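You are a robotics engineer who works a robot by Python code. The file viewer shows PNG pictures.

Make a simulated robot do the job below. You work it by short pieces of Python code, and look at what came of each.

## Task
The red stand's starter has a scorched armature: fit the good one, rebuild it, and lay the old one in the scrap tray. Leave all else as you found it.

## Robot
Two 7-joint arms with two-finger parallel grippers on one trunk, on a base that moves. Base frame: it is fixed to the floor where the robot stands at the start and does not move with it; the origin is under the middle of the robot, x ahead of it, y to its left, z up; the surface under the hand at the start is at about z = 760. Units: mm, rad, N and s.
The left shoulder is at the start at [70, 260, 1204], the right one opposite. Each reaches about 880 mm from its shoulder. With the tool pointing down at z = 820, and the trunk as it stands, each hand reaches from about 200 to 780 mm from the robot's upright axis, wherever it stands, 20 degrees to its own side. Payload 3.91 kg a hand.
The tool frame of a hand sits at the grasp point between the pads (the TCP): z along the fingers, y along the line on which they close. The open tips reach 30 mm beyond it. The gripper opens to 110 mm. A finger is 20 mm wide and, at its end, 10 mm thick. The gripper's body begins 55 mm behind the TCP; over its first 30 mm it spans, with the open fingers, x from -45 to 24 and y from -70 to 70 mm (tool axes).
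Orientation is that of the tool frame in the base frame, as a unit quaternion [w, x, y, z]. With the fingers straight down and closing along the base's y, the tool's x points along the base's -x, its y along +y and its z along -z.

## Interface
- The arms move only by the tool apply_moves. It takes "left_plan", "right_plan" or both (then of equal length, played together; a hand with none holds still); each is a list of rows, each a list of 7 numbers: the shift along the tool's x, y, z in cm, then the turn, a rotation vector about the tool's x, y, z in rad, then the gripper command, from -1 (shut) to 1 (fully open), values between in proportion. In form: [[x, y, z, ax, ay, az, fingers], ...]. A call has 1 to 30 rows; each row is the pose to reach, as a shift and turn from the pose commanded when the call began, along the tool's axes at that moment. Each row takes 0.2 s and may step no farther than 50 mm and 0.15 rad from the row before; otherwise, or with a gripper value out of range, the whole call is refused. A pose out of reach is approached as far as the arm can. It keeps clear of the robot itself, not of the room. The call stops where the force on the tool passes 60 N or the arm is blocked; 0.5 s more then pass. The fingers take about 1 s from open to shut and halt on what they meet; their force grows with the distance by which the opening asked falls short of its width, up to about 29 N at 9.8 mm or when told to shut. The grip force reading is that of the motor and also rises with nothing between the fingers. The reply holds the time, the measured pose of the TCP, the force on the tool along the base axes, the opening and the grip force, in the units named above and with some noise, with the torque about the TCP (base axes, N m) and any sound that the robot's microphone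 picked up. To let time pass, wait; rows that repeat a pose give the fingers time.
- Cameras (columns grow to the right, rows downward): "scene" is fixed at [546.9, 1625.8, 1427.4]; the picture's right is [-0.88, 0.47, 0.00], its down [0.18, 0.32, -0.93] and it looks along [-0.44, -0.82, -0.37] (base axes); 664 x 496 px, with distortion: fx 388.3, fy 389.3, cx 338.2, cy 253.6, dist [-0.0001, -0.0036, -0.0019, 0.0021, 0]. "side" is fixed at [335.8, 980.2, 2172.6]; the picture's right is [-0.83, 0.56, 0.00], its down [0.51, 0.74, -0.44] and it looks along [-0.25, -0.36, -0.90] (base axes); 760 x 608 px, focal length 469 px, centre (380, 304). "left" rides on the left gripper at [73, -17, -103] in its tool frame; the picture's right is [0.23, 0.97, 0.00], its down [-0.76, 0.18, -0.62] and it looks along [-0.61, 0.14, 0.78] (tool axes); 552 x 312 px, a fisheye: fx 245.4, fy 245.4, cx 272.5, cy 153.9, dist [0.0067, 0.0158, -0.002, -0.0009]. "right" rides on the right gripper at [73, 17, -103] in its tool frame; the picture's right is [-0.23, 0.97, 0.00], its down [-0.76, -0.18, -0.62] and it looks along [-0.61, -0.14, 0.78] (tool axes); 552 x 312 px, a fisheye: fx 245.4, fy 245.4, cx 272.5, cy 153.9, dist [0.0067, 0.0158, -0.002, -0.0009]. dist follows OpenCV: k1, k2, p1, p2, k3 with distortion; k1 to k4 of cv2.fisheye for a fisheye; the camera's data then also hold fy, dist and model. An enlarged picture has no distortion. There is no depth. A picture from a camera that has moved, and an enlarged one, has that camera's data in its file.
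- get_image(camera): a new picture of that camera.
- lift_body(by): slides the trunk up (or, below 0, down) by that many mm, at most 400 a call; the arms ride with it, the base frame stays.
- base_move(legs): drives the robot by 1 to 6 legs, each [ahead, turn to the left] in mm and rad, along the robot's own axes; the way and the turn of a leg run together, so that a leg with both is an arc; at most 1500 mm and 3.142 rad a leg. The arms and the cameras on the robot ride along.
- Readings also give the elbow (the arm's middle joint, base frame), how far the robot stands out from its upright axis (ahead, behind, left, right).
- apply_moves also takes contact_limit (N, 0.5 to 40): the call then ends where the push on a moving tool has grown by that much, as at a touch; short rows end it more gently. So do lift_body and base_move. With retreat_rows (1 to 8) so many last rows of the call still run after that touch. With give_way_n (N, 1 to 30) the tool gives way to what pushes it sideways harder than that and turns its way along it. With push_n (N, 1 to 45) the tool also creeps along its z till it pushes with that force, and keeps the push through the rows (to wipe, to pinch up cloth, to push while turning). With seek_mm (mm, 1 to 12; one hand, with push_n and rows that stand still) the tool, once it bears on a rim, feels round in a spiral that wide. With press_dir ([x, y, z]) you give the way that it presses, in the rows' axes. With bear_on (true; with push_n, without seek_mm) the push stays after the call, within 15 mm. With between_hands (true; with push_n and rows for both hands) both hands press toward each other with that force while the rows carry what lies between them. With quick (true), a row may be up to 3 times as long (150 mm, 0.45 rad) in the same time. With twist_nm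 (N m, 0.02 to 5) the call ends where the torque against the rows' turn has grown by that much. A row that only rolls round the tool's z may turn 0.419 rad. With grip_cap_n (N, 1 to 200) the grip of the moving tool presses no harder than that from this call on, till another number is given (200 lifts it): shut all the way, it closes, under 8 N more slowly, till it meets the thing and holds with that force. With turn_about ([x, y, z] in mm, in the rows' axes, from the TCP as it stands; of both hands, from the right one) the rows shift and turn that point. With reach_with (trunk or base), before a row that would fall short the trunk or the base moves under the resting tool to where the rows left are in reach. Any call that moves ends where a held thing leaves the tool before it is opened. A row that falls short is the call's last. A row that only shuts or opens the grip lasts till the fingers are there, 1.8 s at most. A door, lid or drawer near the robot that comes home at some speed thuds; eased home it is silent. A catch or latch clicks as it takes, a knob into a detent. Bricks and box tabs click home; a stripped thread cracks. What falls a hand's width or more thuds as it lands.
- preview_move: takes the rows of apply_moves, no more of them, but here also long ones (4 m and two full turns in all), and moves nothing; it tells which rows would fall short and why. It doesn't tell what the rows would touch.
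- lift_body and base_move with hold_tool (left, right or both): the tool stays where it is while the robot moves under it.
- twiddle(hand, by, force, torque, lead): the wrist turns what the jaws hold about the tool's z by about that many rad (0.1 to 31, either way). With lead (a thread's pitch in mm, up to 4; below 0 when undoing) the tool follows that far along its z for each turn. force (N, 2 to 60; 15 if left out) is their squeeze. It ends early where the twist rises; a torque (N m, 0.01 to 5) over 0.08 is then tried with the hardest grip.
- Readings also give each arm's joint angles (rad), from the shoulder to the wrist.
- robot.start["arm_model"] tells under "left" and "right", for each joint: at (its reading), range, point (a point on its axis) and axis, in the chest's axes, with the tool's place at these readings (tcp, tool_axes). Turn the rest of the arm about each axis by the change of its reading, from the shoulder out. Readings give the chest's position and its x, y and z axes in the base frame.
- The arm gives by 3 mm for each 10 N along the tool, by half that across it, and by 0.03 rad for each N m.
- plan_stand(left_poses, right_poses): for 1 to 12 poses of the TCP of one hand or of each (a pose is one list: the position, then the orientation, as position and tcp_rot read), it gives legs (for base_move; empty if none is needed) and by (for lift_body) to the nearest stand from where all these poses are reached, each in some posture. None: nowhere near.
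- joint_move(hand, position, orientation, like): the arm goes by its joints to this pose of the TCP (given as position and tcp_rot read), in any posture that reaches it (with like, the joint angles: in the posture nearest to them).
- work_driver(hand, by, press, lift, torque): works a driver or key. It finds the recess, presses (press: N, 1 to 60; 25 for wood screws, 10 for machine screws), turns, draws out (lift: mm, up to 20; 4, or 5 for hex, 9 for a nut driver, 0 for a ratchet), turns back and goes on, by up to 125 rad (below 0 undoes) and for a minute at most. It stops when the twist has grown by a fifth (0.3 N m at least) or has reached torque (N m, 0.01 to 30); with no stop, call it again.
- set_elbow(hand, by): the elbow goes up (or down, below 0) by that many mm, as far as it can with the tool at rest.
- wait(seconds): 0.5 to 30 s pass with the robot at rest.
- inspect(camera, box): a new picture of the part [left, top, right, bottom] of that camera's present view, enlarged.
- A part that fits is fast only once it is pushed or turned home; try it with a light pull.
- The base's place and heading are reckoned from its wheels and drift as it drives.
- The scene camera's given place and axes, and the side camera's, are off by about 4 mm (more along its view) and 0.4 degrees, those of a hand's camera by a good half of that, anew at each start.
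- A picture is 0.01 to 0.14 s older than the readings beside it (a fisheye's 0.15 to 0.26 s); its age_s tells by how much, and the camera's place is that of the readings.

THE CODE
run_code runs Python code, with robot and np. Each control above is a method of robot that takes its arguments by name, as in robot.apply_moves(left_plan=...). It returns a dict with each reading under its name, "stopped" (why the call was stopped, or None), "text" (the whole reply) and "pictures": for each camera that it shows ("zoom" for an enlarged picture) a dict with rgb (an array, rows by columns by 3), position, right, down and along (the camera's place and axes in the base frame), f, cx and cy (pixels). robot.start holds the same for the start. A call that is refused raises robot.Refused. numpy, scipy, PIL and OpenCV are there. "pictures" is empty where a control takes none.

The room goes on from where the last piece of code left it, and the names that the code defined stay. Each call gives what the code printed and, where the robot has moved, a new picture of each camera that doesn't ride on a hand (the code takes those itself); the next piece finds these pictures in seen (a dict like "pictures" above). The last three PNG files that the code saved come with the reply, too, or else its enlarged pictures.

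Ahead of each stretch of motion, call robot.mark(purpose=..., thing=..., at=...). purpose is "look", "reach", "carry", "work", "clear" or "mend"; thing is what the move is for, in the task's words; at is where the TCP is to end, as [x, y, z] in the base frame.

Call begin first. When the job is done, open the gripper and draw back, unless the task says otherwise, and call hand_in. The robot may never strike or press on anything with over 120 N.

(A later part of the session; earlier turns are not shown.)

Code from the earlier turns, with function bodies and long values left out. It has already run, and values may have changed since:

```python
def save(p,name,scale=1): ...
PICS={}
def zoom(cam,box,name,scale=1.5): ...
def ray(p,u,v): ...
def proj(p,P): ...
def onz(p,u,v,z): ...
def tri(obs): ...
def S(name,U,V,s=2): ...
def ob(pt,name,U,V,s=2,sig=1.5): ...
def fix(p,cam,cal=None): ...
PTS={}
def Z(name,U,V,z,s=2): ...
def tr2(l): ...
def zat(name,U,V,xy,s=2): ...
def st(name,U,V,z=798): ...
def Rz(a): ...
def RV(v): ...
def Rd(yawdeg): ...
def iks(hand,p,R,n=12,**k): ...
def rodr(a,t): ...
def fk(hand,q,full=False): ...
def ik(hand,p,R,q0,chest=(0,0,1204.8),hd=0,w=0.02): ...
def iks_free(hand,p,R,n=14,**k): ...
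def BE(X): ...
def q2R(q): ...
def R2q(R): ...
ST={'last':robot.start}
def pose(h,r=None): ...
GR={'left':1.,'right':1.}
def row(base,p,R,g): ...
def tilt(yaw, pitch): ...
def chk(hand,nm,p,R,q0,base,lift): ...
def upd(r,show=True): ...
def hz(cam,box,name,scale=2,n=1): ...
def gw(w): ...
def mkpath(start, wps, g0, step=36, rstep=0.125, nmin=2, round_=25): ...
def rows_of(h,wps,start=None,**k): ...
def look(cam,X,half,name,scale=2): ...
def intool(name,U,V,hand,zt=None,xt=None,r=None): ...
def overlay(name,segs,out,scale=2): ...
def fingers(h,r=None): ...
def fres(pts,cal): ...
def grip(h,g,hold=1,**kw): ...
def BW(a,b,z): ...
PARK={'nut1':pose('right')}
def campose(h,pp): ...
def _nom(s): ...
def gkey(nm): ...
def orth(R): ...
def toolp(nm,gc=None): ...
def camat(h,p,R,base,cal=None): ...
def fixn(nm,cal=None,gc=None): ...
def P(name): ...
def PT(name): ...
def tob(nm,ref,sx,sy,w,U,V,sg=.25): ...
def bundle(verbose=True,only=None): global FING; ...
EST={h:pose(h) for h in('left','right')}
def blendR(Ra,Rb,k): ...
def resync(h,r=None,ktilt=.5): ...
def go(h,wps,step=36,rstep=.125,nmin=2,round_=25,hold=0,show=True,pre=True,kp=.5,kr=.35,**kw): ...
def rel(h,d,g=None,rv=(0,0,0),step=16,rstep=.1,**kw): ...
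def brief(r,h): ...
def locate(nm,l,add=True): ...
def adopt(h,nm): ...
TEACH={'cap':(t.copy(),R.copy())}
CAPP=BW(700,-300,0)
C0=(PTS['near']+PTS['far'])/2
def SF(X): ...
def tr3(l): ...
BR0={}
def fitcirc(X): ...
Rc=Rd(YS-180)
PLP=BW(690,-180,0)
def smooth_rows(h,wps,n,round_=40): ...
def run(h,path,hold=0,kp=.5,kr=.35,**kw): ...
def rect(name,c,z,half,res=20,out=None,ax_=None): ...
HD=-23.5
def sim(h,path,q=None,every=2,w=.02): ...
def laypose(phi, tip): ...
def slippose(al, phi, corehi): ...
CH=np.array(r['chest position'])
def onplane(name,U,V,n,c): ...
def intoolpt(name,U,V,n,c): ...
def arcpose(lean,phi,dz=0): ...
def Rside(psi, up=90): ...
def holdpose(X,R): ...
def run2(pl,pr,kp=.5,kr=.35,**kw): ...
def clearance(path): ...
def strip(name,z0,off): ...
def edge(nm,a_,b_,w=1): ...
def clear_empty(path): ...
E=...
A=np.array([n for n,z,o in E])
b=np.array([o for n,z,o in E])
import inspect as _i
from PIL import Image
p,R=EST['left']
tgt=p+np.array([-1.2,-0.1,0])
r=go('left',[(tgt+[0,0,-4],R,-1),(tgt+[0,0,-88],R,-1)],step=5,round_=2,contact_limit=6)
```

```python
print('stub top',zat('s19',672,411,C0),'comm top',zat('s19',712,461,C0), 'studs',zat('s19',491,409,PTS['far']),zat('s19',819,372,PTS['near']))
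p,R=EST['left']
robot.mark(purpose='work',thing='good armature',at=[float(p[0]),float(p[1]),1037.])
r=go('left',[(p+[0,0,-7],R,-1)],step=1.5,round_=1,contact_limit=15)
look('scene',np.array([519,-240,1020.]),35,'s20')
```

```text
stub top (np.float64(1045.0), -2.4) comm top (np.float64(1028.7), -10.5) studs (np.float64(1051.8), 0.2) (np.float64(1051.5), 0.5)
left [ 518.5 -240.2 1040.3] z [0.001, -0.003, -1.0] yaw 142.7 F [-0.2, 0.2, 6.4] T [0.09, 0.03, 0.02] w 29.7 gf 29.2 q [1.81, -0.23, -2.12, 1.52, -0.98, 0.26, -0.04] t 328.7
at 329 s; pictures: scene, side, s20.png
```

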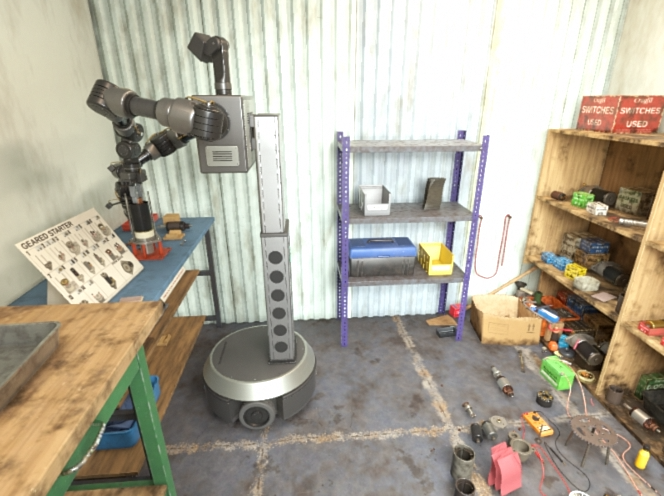

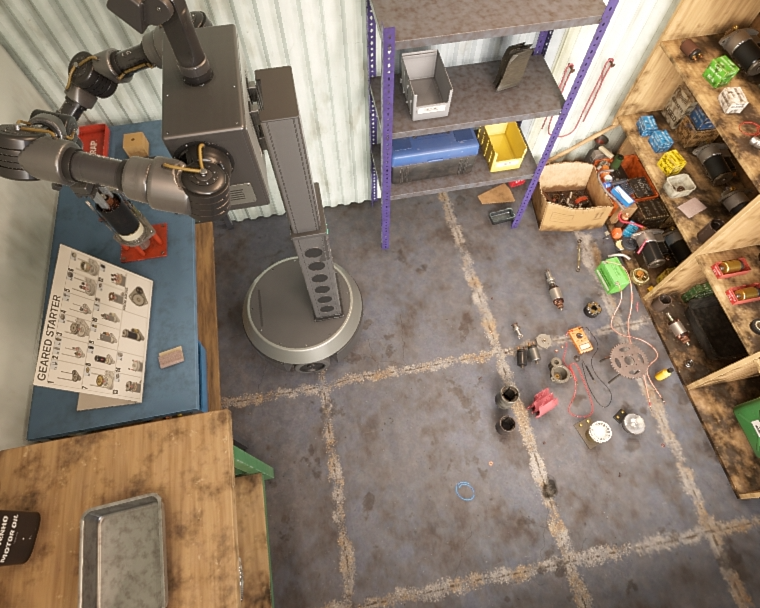

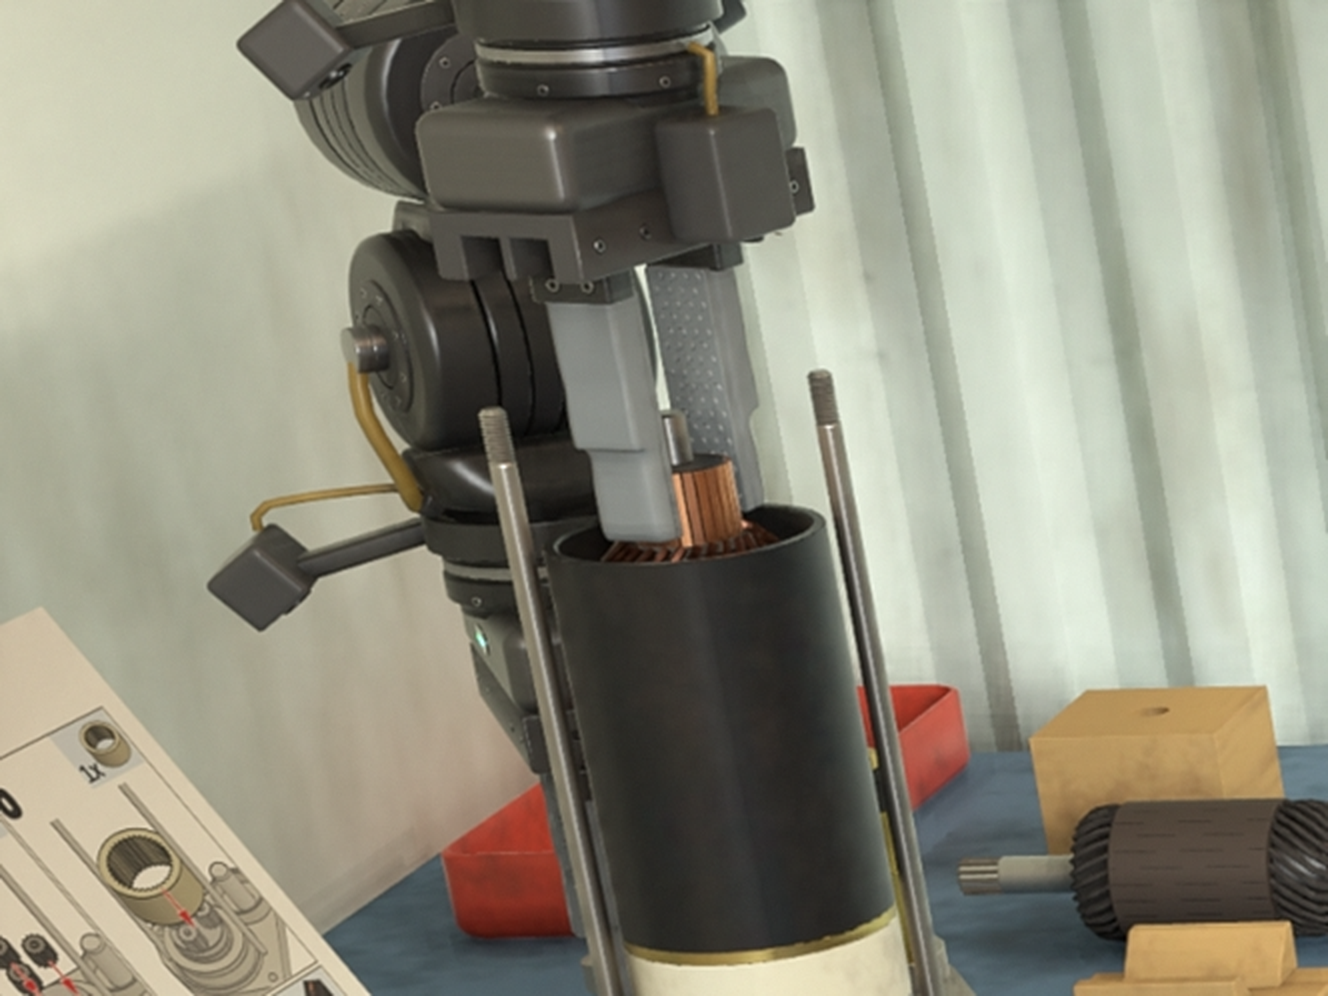

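```python
for n in ['r15','r16','r17','r18','r19','r20','r21','r22','r36']:
    t,R=toolp(n); print(n,t.round(1),np.round(R[:,2],3),PICS[n]['f'],PICS[n]['rgb'].shape)
print(PARK,PLP,CAPP,TEACH)
print({k:np.round(v,1).tolist() for k,v in PTS.items()})
print(BR0)
r=robot.wait(seconds=0.5) if False else None
look('right',np.array([560,-442,770.]),75,'r37')
save(PICS['r19'],'r19.png',2); save(PICS['r18'],'r18.png',2)
```

```text
r15 [ 519.5 -240.1 1068.6] [-0.01 -0.   -1.  ] 556.0 (552, 552, 3)
r16 [ 521.6 -555.4  816.9] [ 0.01  0.   -1.  ] 557.1 (552, 552, 3)
r17 [ 520.5 -239.6 1082.7] [ 0. -0. -1.] 843.8 (552, 552, 3)
r18 [ 520.5 -239.6 1082.7] [ 0. -0. -1.] 1570.1 (552, 552, 3)
r19 [ 520.5 -239.6 1082.7] [ 0. -0. -1.] 492.8 (552, 552, 3)
r20 [ 519.  -240.2 1044.2] [-0. -0. -1.] 599.6 (552, 552, 3)
r21 [ 519.8 -240.2 1043.1] [-0. -0. -1.] 600.6 (552, 552, 3)
r22 [ 518.9 -241.5 1100. ] [-0. -0. -1.] 599.2 (552, 552, 3)
r36 [ 560.2 -441.8  846.2] [ 0.  0. -1.] 585.4 (552, 552, 3)
{'nut1': (array([ 365.3, -311.3,  789.7]), array([[ 0.4 ,  0.92,  0.01],
       [ 0.92, -0.4 ,  0.  ],
       [ 0.  ,  0.  , -1.  ]])), 'nut2': (array([ 346.8, -355.3,  790.7]), array([[ 0.4 ,  0.92, -0.  ],
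       [ 0.92, -0.4 ,  0.  ],
       [-0.  , -0.  , -1.  ]])), 'cap': (array([ 522. , -554.1,  818.5]), array([[ 0.99,  0.12,  0.  ],
       [ 0.12, -0.99,  0.  ],
       [ 0.  , -0.  , -1.  ]])), 'plate': (array([ 560. , -440.8,  797.8]), array([[ 0.99,  0.12,  0.  ],
       [ 0.12, -0.99,  0.  ],
       [ 0.  ,  0.  , -1.  ]]))} [ 560.23 -441.19    0.  ] [ 521.35 -555.15    0.  ] {'cap': (array([ 518.87, -240.16, 1068.42]), array([[ 0.99,  0.12, -0.  ],
       [ 0.12, -0.99, -0.  ],
       [-0.  ,  0.  , -1.  ]])), 'plate': (array([ 519.45, -240.43, 1043.27]), array([[ 0.99,  0.12, -0.  ],
       [ 0.12, -0.99, -0.  ],
       [-0.  ,  0.  , -1.  ]]))}
{'bBL': [597.0, -226.7, 769.8], 'bBR': [551.2, -333.4, 769.8], 'bFL': [475.3, -174.1, 769.8], 'bFR': [429.6, -281.2, 769.8], 'blkBL': [411.4, -656.9, 820.6], 'blkBR': [383.9, -721.0, 820.5], 'blkFL': [347.2, -629.5, 820.4], 'blkFR': [319.8, -693.5, 820.6], 'boss': [519.2, -240.3, 1051.4], 'crBL': [438.6, -434.7, 772.2], 'crFL': [356.8, -397.1, 771.8], 'far': [563.9, -234.9, 1051.6], 'hole': [365.6, -675.1, 820.6], 'near': [474.2, -245.7, 1051.8], 'pinF': [572.7, -263.2, 842.8], 'pinN': [465.4, -217.3, 842.8], 'pinion': [304.3, -413.7, 800.5], 'stub': [468.0, -485.0, 802.4], 'tF': [502.7, -307.3, 928.8], 'tN': [482.1, -298.7, 928.9], 'nut1': [365.2, -312.6, 770.2], 'nut2': [346.1, -355.1, 769.9], 'ostub': [519.2, -240.5, 1044.6], 'capB': [522.2, -555.5, 800.7], 'capE1': [567.0, -550.9, 788.8], 'capE2': [477.8, -560.1, 787.9], 'gstub': [520.5, -239.2, 1218.8]}
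{'far': array([[29.75, -5.86],
       [29.75,  5.42],
       [16.11,  5.62],
       [16.27, -6.04]]), 'mv': array([[  5.92, -29.51],
       [ -5.59, -29.66],
       [ -5.61, -16.04],
       [  5.68, -15.79]]), 'pv': array([[ 5.87, 16.04],
       [ 6.06, 29.13],
       [-5.74, 29.25],
       [-5.52, 15.74]]), 'near': array([[-15.71,  -6.06],
       [-29.41,  -5.81],
       [-29.23,   5.75],
       [-15.62,   5.71]])}
at 329 s; pictures: r37.png, r19.png, r18.png
```

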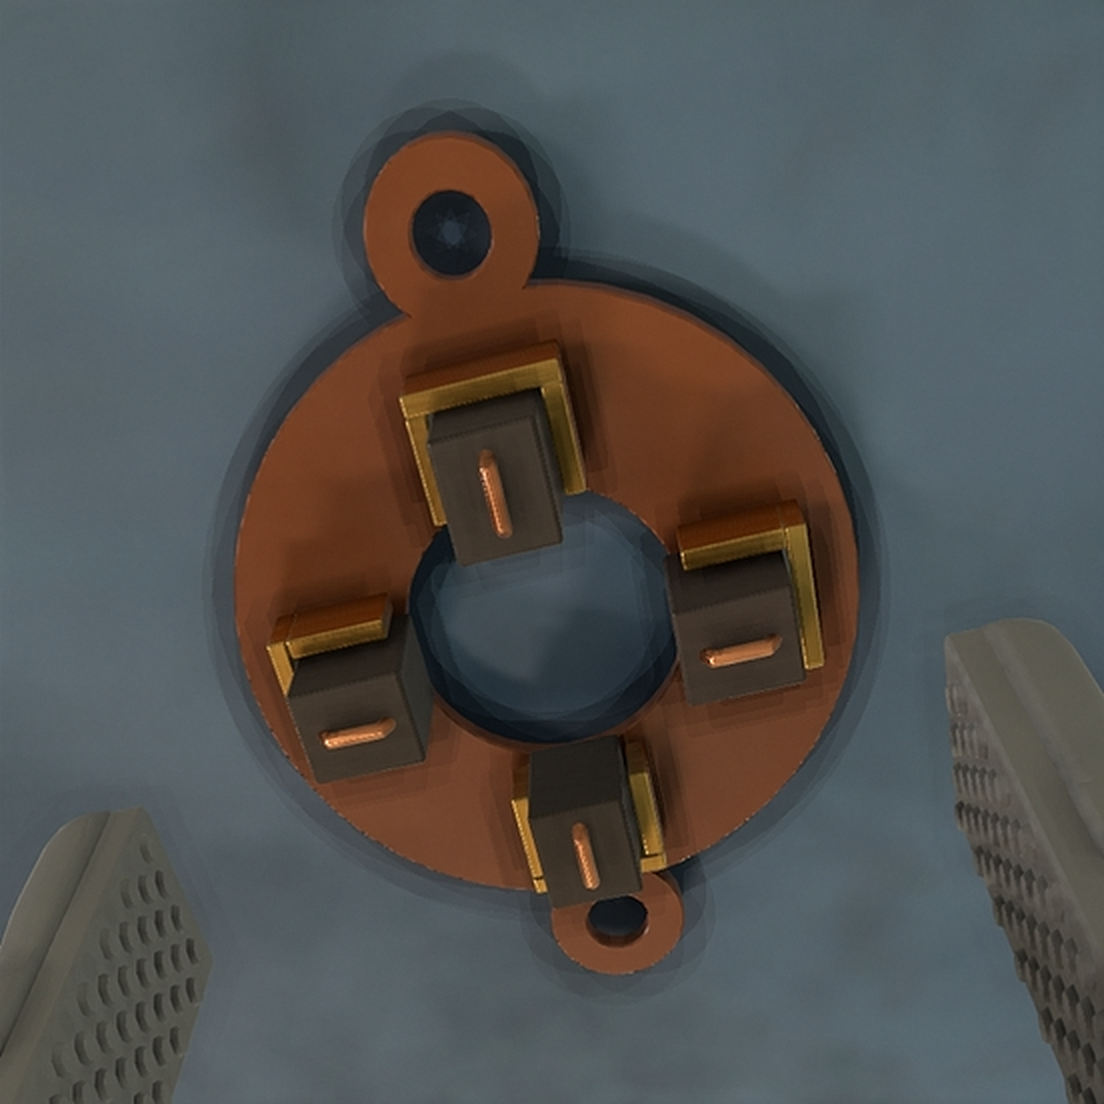

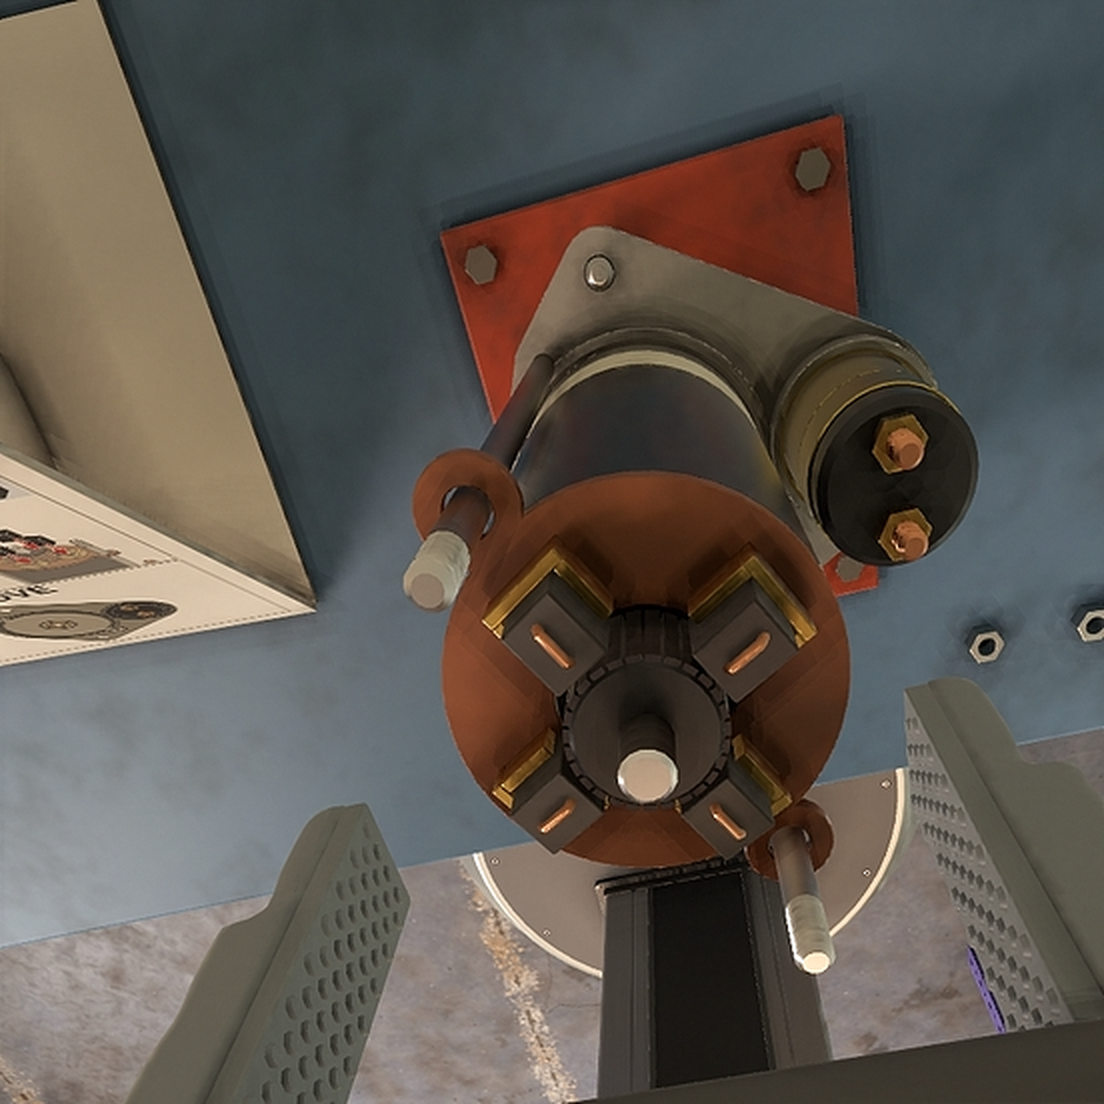

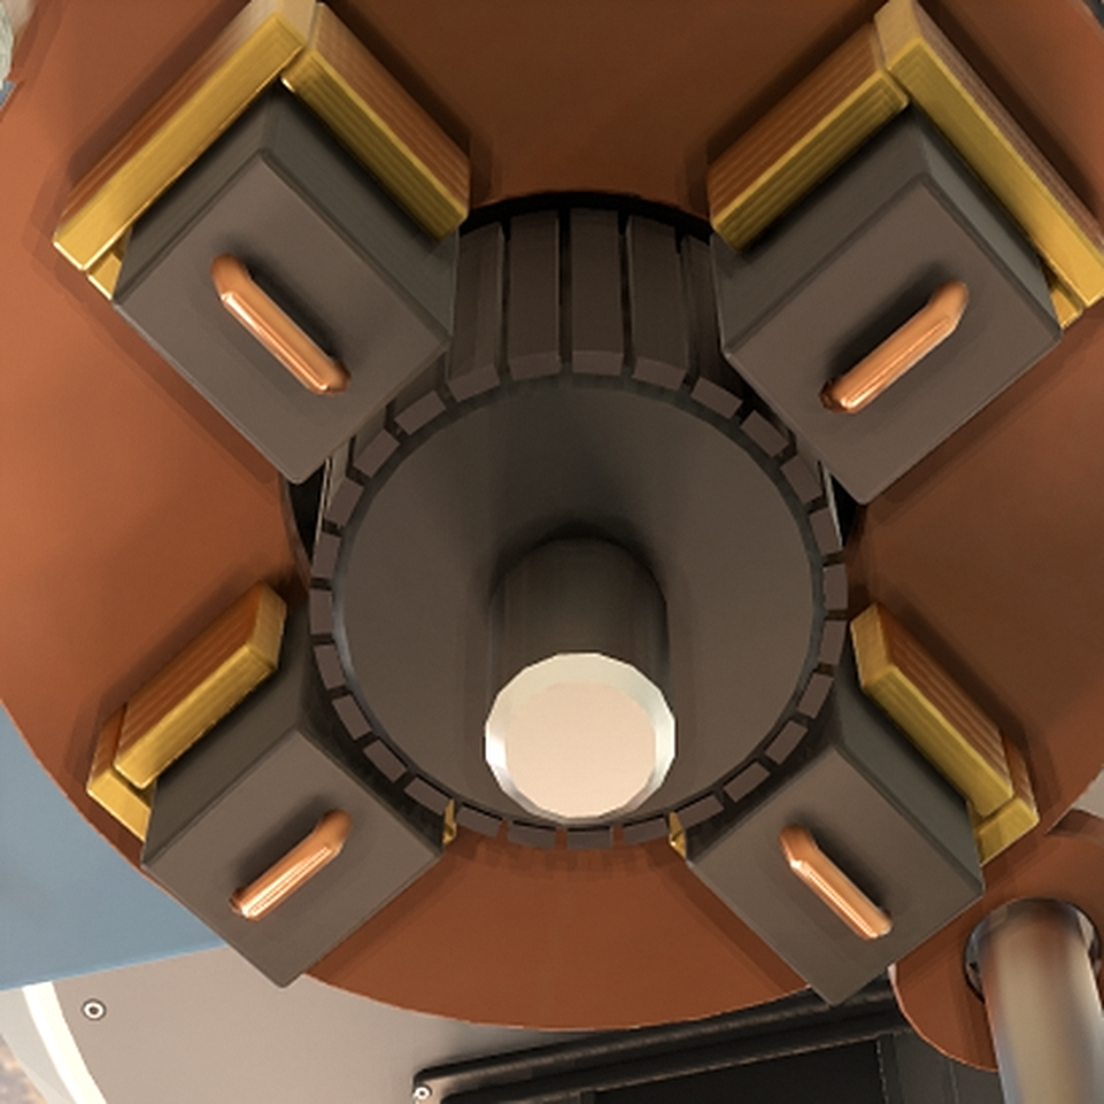

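```python
t37,R37=toolp('r37'); print(t37,EST['right'][0],pose('right')[0])
for z in(764,765,766,767):
    a=Z('r37',451,233,z); b=Z('r37',617,918,z); print(z,a,b,np.linalg.norm(a-b),(a+b)/2,np.degrees(np.arctan2(*(a-b)[[1,0]])))
zt=765.3
a=Z('r37',451,233,zt); b=Z('r37',617,918,zt); cen=(a+b)/2; u=(a-b)/np.linalg.norm(a-b); v=np.cross([0,0,1],u)
B={'far':[(430,446),(544,419),(564,541),(459,565)],'L':[(288,697),(406,673),(423,760),(317,782)],'R':[(675,611),(793,588),(805,681),(692,703)],'near':[(538,822),(630,805),(641,888),(551,905)]}
for k,l in B.items():
    print(k,[np.round([(Z('r37',U,V,zt+17.9)-cen)@u,(Z('r37',U,V,zt+17.9)-cen)@v],1).tolist() for U,V in l])
print('centre in tool',R37.T@(cen-t37),'u in tool',R37.T@u)
for n in ['l4','l5','l6','l9','l10']:
    t,R=toolp(n); print(n,t.round(1),np.round(R,2).tolist())
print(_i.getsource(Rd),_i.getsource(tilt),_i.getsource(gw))
save(PICS['l5'],'l5.png',2); save(PICS['r21'],'r21.png',2); save(PICS['r22'],'r22.png',2)
```

```text
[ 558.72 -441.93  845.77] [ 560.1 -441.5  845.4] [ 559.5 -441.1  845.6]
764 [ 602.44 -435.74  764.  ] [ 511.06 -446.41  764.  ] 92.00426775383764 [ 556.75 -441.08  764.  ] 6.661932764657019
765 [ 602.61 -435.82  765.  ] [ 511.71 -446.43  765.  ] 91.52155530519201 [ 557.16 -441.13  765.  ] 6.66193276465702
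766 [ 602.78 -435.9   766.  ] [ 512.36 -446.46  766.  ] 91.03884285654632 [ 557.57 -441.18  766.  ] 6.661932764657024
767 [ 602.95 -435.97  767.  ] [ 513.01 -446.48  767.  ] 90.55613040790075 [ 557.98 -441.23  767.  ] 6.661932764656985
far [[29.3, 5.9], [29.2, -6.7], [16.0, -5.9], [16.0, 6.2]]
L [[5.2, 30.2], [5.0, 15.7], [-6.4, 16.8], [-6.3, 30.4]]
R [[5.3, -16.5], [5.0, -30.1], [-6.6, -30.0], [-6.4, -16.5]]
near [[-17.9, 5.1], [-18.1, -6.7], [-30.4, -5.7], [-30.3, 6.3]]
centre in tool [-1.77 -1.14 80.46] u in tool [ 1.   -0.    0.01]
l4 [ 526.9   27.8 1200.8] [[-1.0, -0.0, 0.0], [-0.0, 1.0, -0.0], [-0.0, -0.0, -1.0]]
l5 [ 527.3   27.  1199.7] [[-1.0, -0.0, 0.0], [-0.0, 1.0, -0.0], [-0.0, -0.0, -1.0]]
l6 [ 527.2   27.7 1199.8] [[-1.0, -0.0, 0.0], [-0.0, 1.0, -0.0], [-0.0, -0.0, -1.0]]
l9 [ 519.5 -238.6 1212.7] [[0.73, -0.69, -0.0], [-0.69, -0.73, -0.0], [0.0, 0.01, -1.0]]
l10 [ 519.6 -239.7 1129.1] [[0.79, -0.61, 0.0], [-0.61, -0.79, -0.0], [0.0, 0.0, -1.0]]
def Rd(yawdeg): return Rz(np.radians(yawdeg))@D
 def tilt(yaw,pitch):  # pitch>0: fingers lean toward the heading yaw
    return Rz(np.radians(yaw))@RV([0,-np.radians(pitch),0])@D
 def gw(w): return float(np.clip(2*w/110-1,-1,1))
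at 329 s; pictures: l5.png, r21.png, r22.png
```

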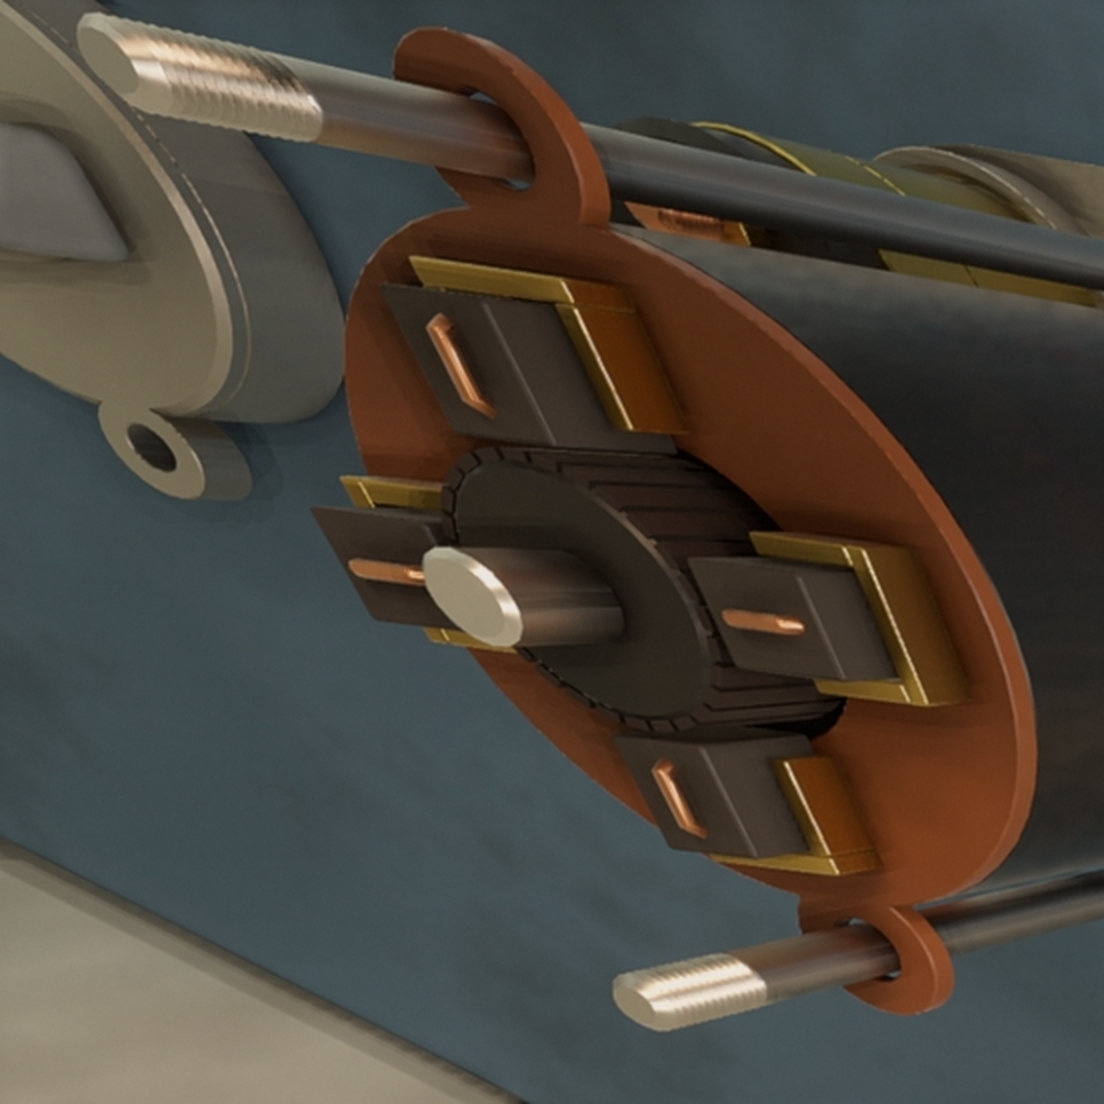

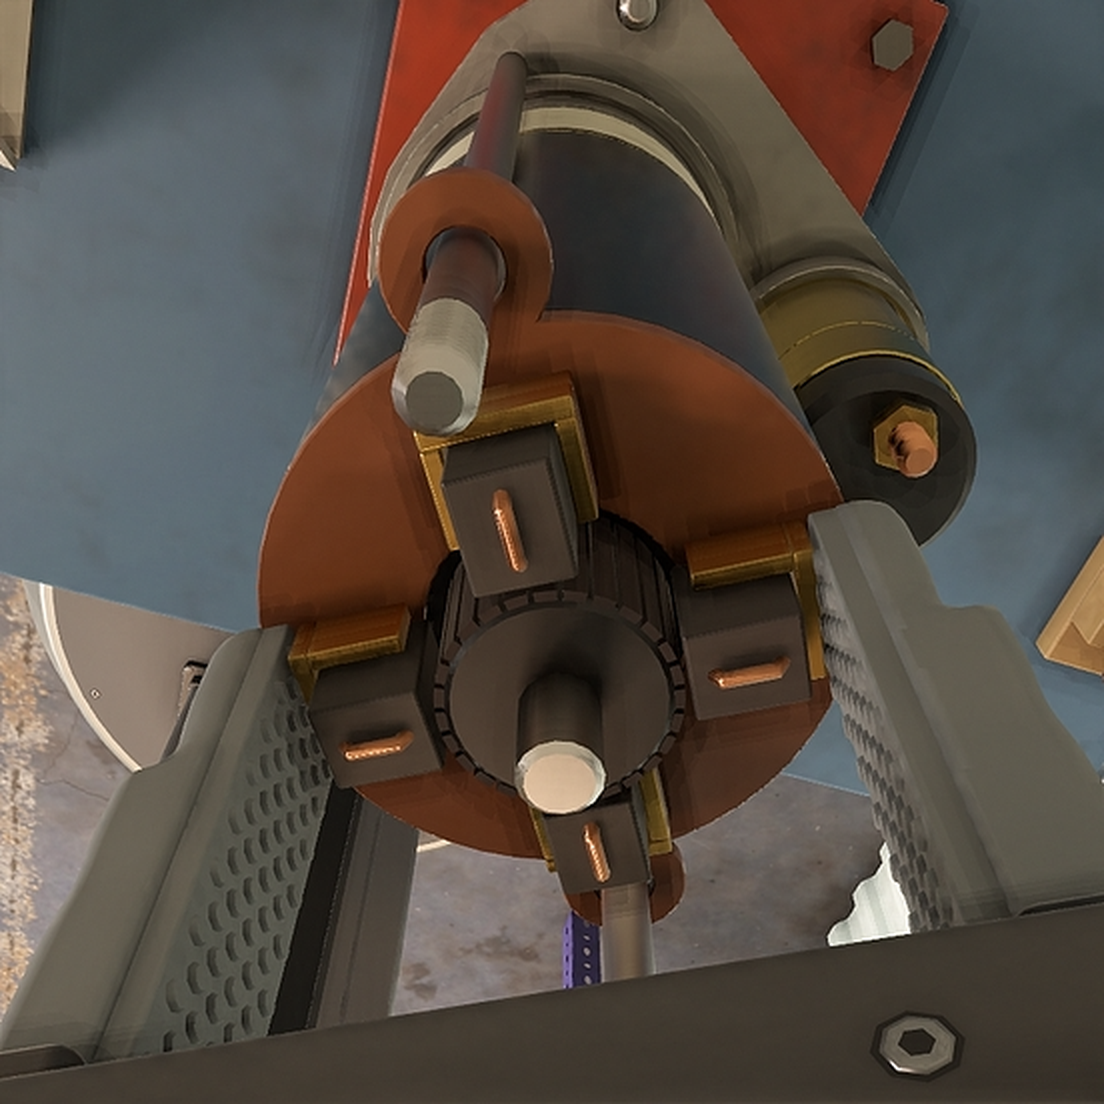

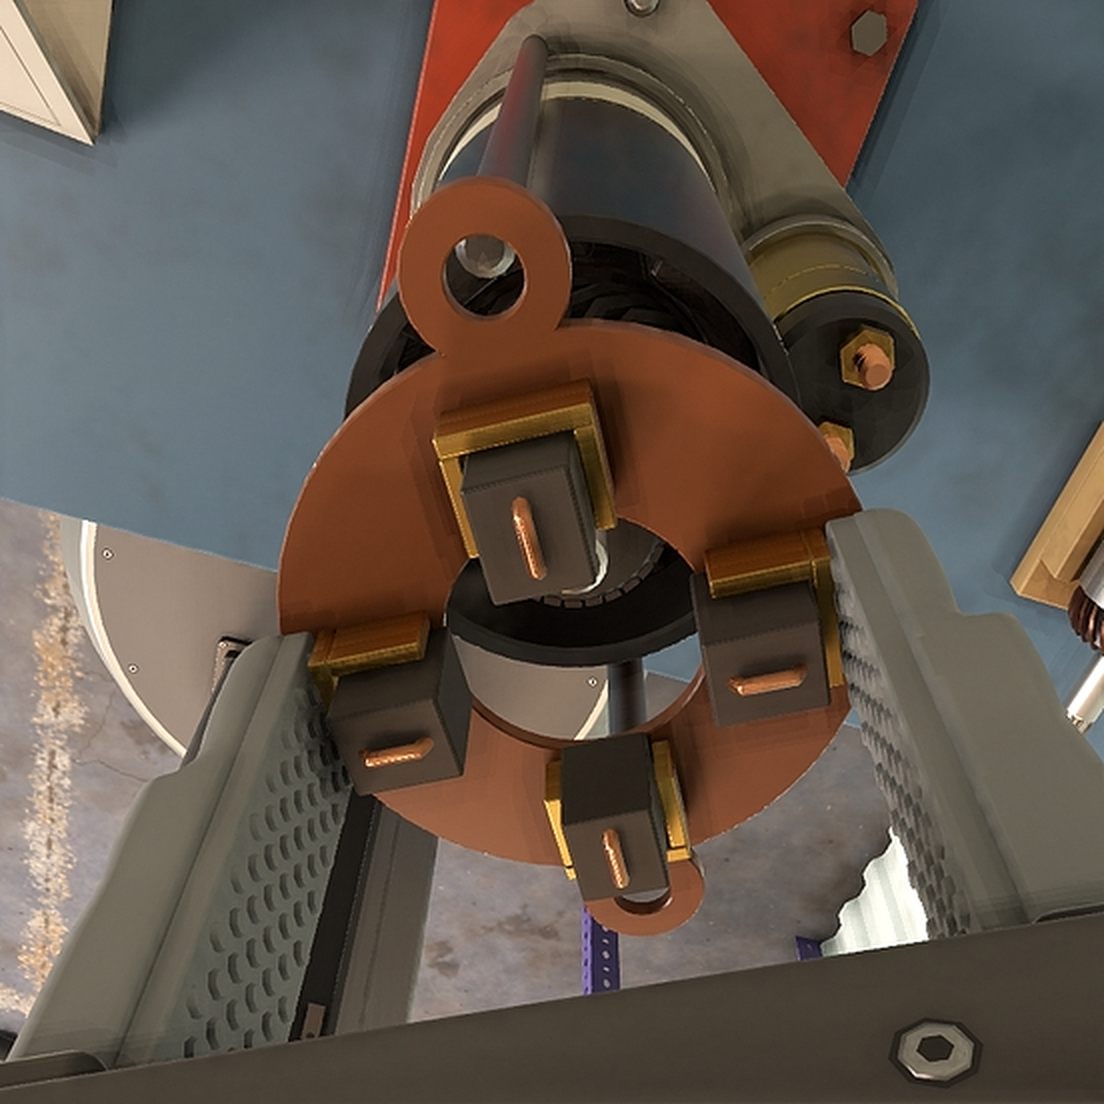

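```python
r=robot.wait(seconds=0.5); ST['last']=r; brief(r,'left'); brief(r,'right'); print(r['text']); print(EST['left'][0],CH,HD)
p,R=pose('left'); 
wl=[(np.array([p[0],p[1],1112.]),EST['left'][1],gw(42)),(np.array([527,27,1200.]),Rd(0),gw(42))]
pl=smooth_rows('left',wl,26,round_=20)
sim('left',pl,w=.004)
```

```text
left [ 518.5 -240.2 1040.3] z [0.001, -0.003, -1.0] yaw 142.7 F [1.1, 1.3, 7.4] T [0.09, 0.06, 0.0] w 29.7 gf 29.3 q [1.81, -0.23, -2.12, 1.52, -0.98, 0.26, -0.04] t 329.2
right [ 559.5 -441.1  845.4] z [0.006, -0.002, -1.0] yaw -173.5 F [-0.4, 0.1, -0.1] T [-0.01, 0.0, 0.0] w 77.7 gf 0.2 q [1.24, 0.31, -1.86, 0.99, -1.08, -0.06, -1.38] t 329.2
time: 329.2
left_position: [518.5, -240.2, 1040.3]
left_tcp_rot: [0.001, 0.947, -0.32, 0.001]
left_ft_force: [1.1, 1.3, 7.4]
left_mean force: [0.4, 0.83, 7.42]
left_ft_torque: [0.09, 0.06, 0.0]
left_grip_width: 29.7
left_gripper_force: 29.3
left_joint angles: [1.813, -0.234, -2.115, 1.524, -0.981, 0.26, -0.045]
left_elbow: [558.3, -35.1, 1420.8]
right_position: [559.5, -441.1, 845.4]
right_tcp_rot: [0.001, 0.998, 0.057, 0.003]
right_ft_force: [-0.4, 0.1, -0.1]
right_mean force: [-0.04, 0.41, 0.09]
right_ft_torque: [-0.01, 0.0, 0.0]
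right_grip_width: 77.7
right_gripper_force: 0.2
right_joint angles: [1.244, 0.307, -1.859, 0.99, -1.075, -0.059, -1.381]
right_elbow: [354.6, -483.4, 1225.0]
trunk travel left (down, up): [-863.0, 77.0]
robot x, y, heading: [109.5, -2.7, -0.412]
stands out: [682.0, 284.0, 329.0, 426.0]
chest position: [109.4, -0.5, 1350.5]
chest axes: [[0.9184, -0.3956, 0.0004], [0.3956, 0.9184, 0.0], [-0.0004, 0.0002, 1.0]]
[ 518.54 -240.21 1037.03] [ 113.1   -1.1 1352.6] -23.5
0 [ 571.  -13. 1041.] [ 1.73 -0.19 -1.99  1.51 -1.13  0.19 -0.1 ] e0.0 m0.21 j2 elb [ 537.  204. 1399.] wr [ 571.  -12. 1231.]
2 [ 571.  -13. 1067.] [ 1.8  -0.19 -1.99  1.54 -1.12  0.24 -0.08] e0.0 m0.21 j2 elb [ 533.  206. 1424.] wr [ 571.  -12. 1257.]
4 [ 570.   -9. 1111.] [ 1.91 -0.18 -1.98  1.59 -1.1   0.33 -0.07] e0.0 m0.23 j2 elb [ 524.  211. 1464.] wr [ 570.   -9. 1301.]
6 [ 560.   16. 1122.] [ 1.95 -0.11 -1.97  1.71 -1.08  0.32 -0.28] e0.0 m0.29 j2 elb [ 524.  236. 1480.] wr [ 560.   16. 1312.]
8 [ 549.   43. 1132.] [ 1.99 -0.04 -1.97  1.83 -1.06  0.3  -0.52] e0.0 m0.36 j2 elb [ 523.  263. 1494.] wr [ 549.   44. 1322.]
10 [ 538.   71. 1142.] [ 2.02  0.03 -1.97  1.94 -1.05  0.29 -0.77] e0.0 m0.41 j5 elb [ 520.  290. 1507.] wr [ 538.   72. 1332.]
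12 [ 527.   99. 1152.] [ 2.05  0.11 -1.97  2.04 -1.05  0.28 -1.02] e0.0 m0.42 j5 elb [ 515.  317. 1518.] wr [ 527.   99. 1342.]
14 [ 516.  127. 1161.] [ 2.09  0.18 -1.97  2.13 -1.05  0.28 -1.29] e0.0 m0.38 j4 elb [ 508.  345. 1528.] wr [ 516.  127. 1351.]
16 [ 504.  155. 1171.] [ 2.12  0.25 -1.97  2.22 -1.05  0.28 -1.56] e0.0 m0.29 j4 elb [ 498.  373. 1537.] wr [ 505.  155. 1361.]
18 [ 493.  183. 1181.] [ 2.16  0.33 -1.97  2.3  -1.06  0.29 -1.84] e0.0 m0.21 j4 elb [ 486.  402. 1545.] wr [ 493.  183. 1371.]
20 [ 483.  208. 1190.] [ 2.19  0.41 -1.98  2.37 -1.07  0.3  -2.11] e0.0 m0.15 j4 elb [ 472.  429. 1552.] wr [ 483.  208. 1380.]
22 [ 476.  226. 1196.] [ 2.22  0.46 -1.98  2.41 -1.07  0.31 -2.29] e0.0 m0.10 j4 elb [ 461.  447. 1556.] wr [ 476.  226. 1386.]
24 [ 473.  234. 1200.] [ 2.24  0.48 -1.99  2.43 -1.08  0.32 -2.39] e0.0 m0.08 j4 elb [ 455.  456. 1558.] wr [ 473.  234. 1390.]
25 [ 472.  236. 1200.] [ 2.24  0.49 -1.99  2.43 -1.08  0.32 -2.4 ] e0.0 m0.08 j4 elb [ 454.  458. 1558.] wr [ 472.  236. 1390.]
at 329 s; pictures: scene, side
```

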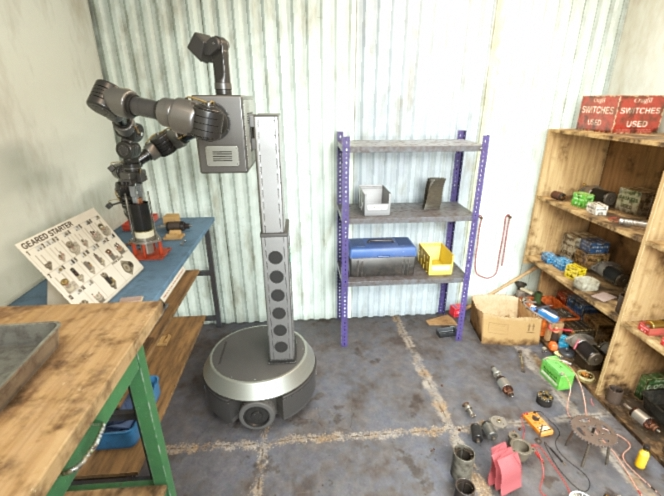

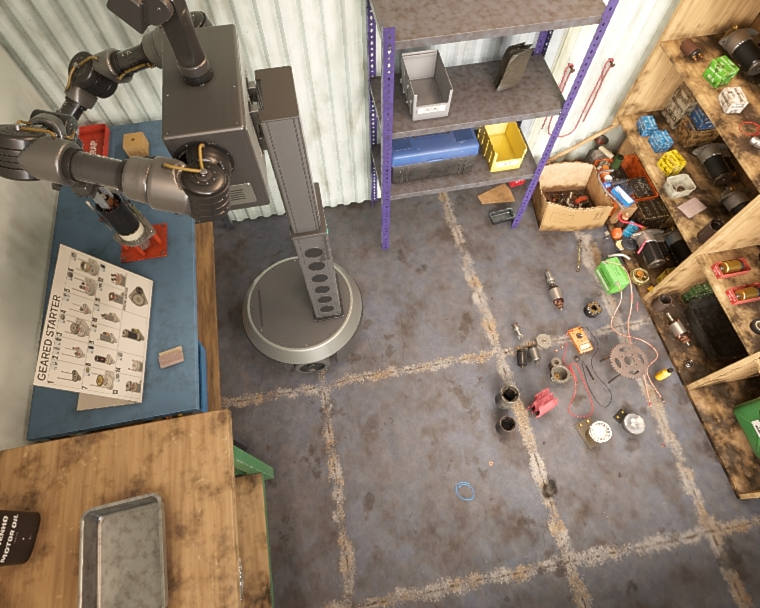

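```python
robot.mark(purpose='clear',thing='good armature',at=[540.,27.,1195.])
r=robot.apply_moves(left_plan=[[0,0,-0.55,0,0,0,-1],[0,0,-0.55,0,0,0,gw(42)]]); GR['left']=gw(42); ST['last']=r; brief(r,'left')
EST['left']=(pose('left')[0],EST['left'][1])
p=EST['left'][0]
wl=[(np.array([p[0],p[1],1112.]),EST['left'][1],gw(42)),(np.array([540,27,1195.]),Rd(0),gw(42))]
n=26
pl=smooth_rows('left',wl,n,round_=20)
pr0,Rr=EST['right']; tg=np.array([559.4,-440.7,798.2])
prr=smooth_rows('right',[(tg+[0,0,25],Rc,gw(76)),(tg,Rc,gw(76))],8,round_=8)
pr=[(pr0,Rr,GR['right'])]*(n-8)+prr
robot.mark(purpose='reach',thing='brush plate',at=tg.tolist())
r=run2(pl,pr)
look('right',tg+[0,0,-25],75,'r38')
look('left',np.array([519,-240,1025.]),22,'l11')
look('scene',np.array([519,-240,1020.]),20,'s21')
```

```text
left [ 518.  -239.6 1042.6] z [0.001, -0.003, -1.0] yaw 142.7 F [-0.3, -0.3, 0.6] T [0.01, -0.03, 0.04] w 41.6 gf 0.0 q [1.82, -0.23, -2.11, 1.53, -0.98, 0.26, -0.04] t 330.6
left [ 541.5   27.6 1194. ] z [0.0, 0.0, -1.0] yaw 0.2 F [0.6, 0.7, 0.2] T [0.0, 0.0, 0.01] w 41.6 gf 0.1 q [2.32, 0.44, -2.18, 2.38, -0.93, 0.3, -2.48] t 336.9
right [ 559.  -440.2  799. ] z [0.002, -0.008, -1.0] yaw -173.3 F [-0.1, 0.3, 0.0] T [-0.03, -0.01, 0.01] w 75.6 gf 0.0 q [1.16, 0.22, -1.91, 0.77, -0.99, -0.0, -1.47] t 336.9
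at 337 s; pictures: scene, side, r38.png, l11.png, s21.png
```

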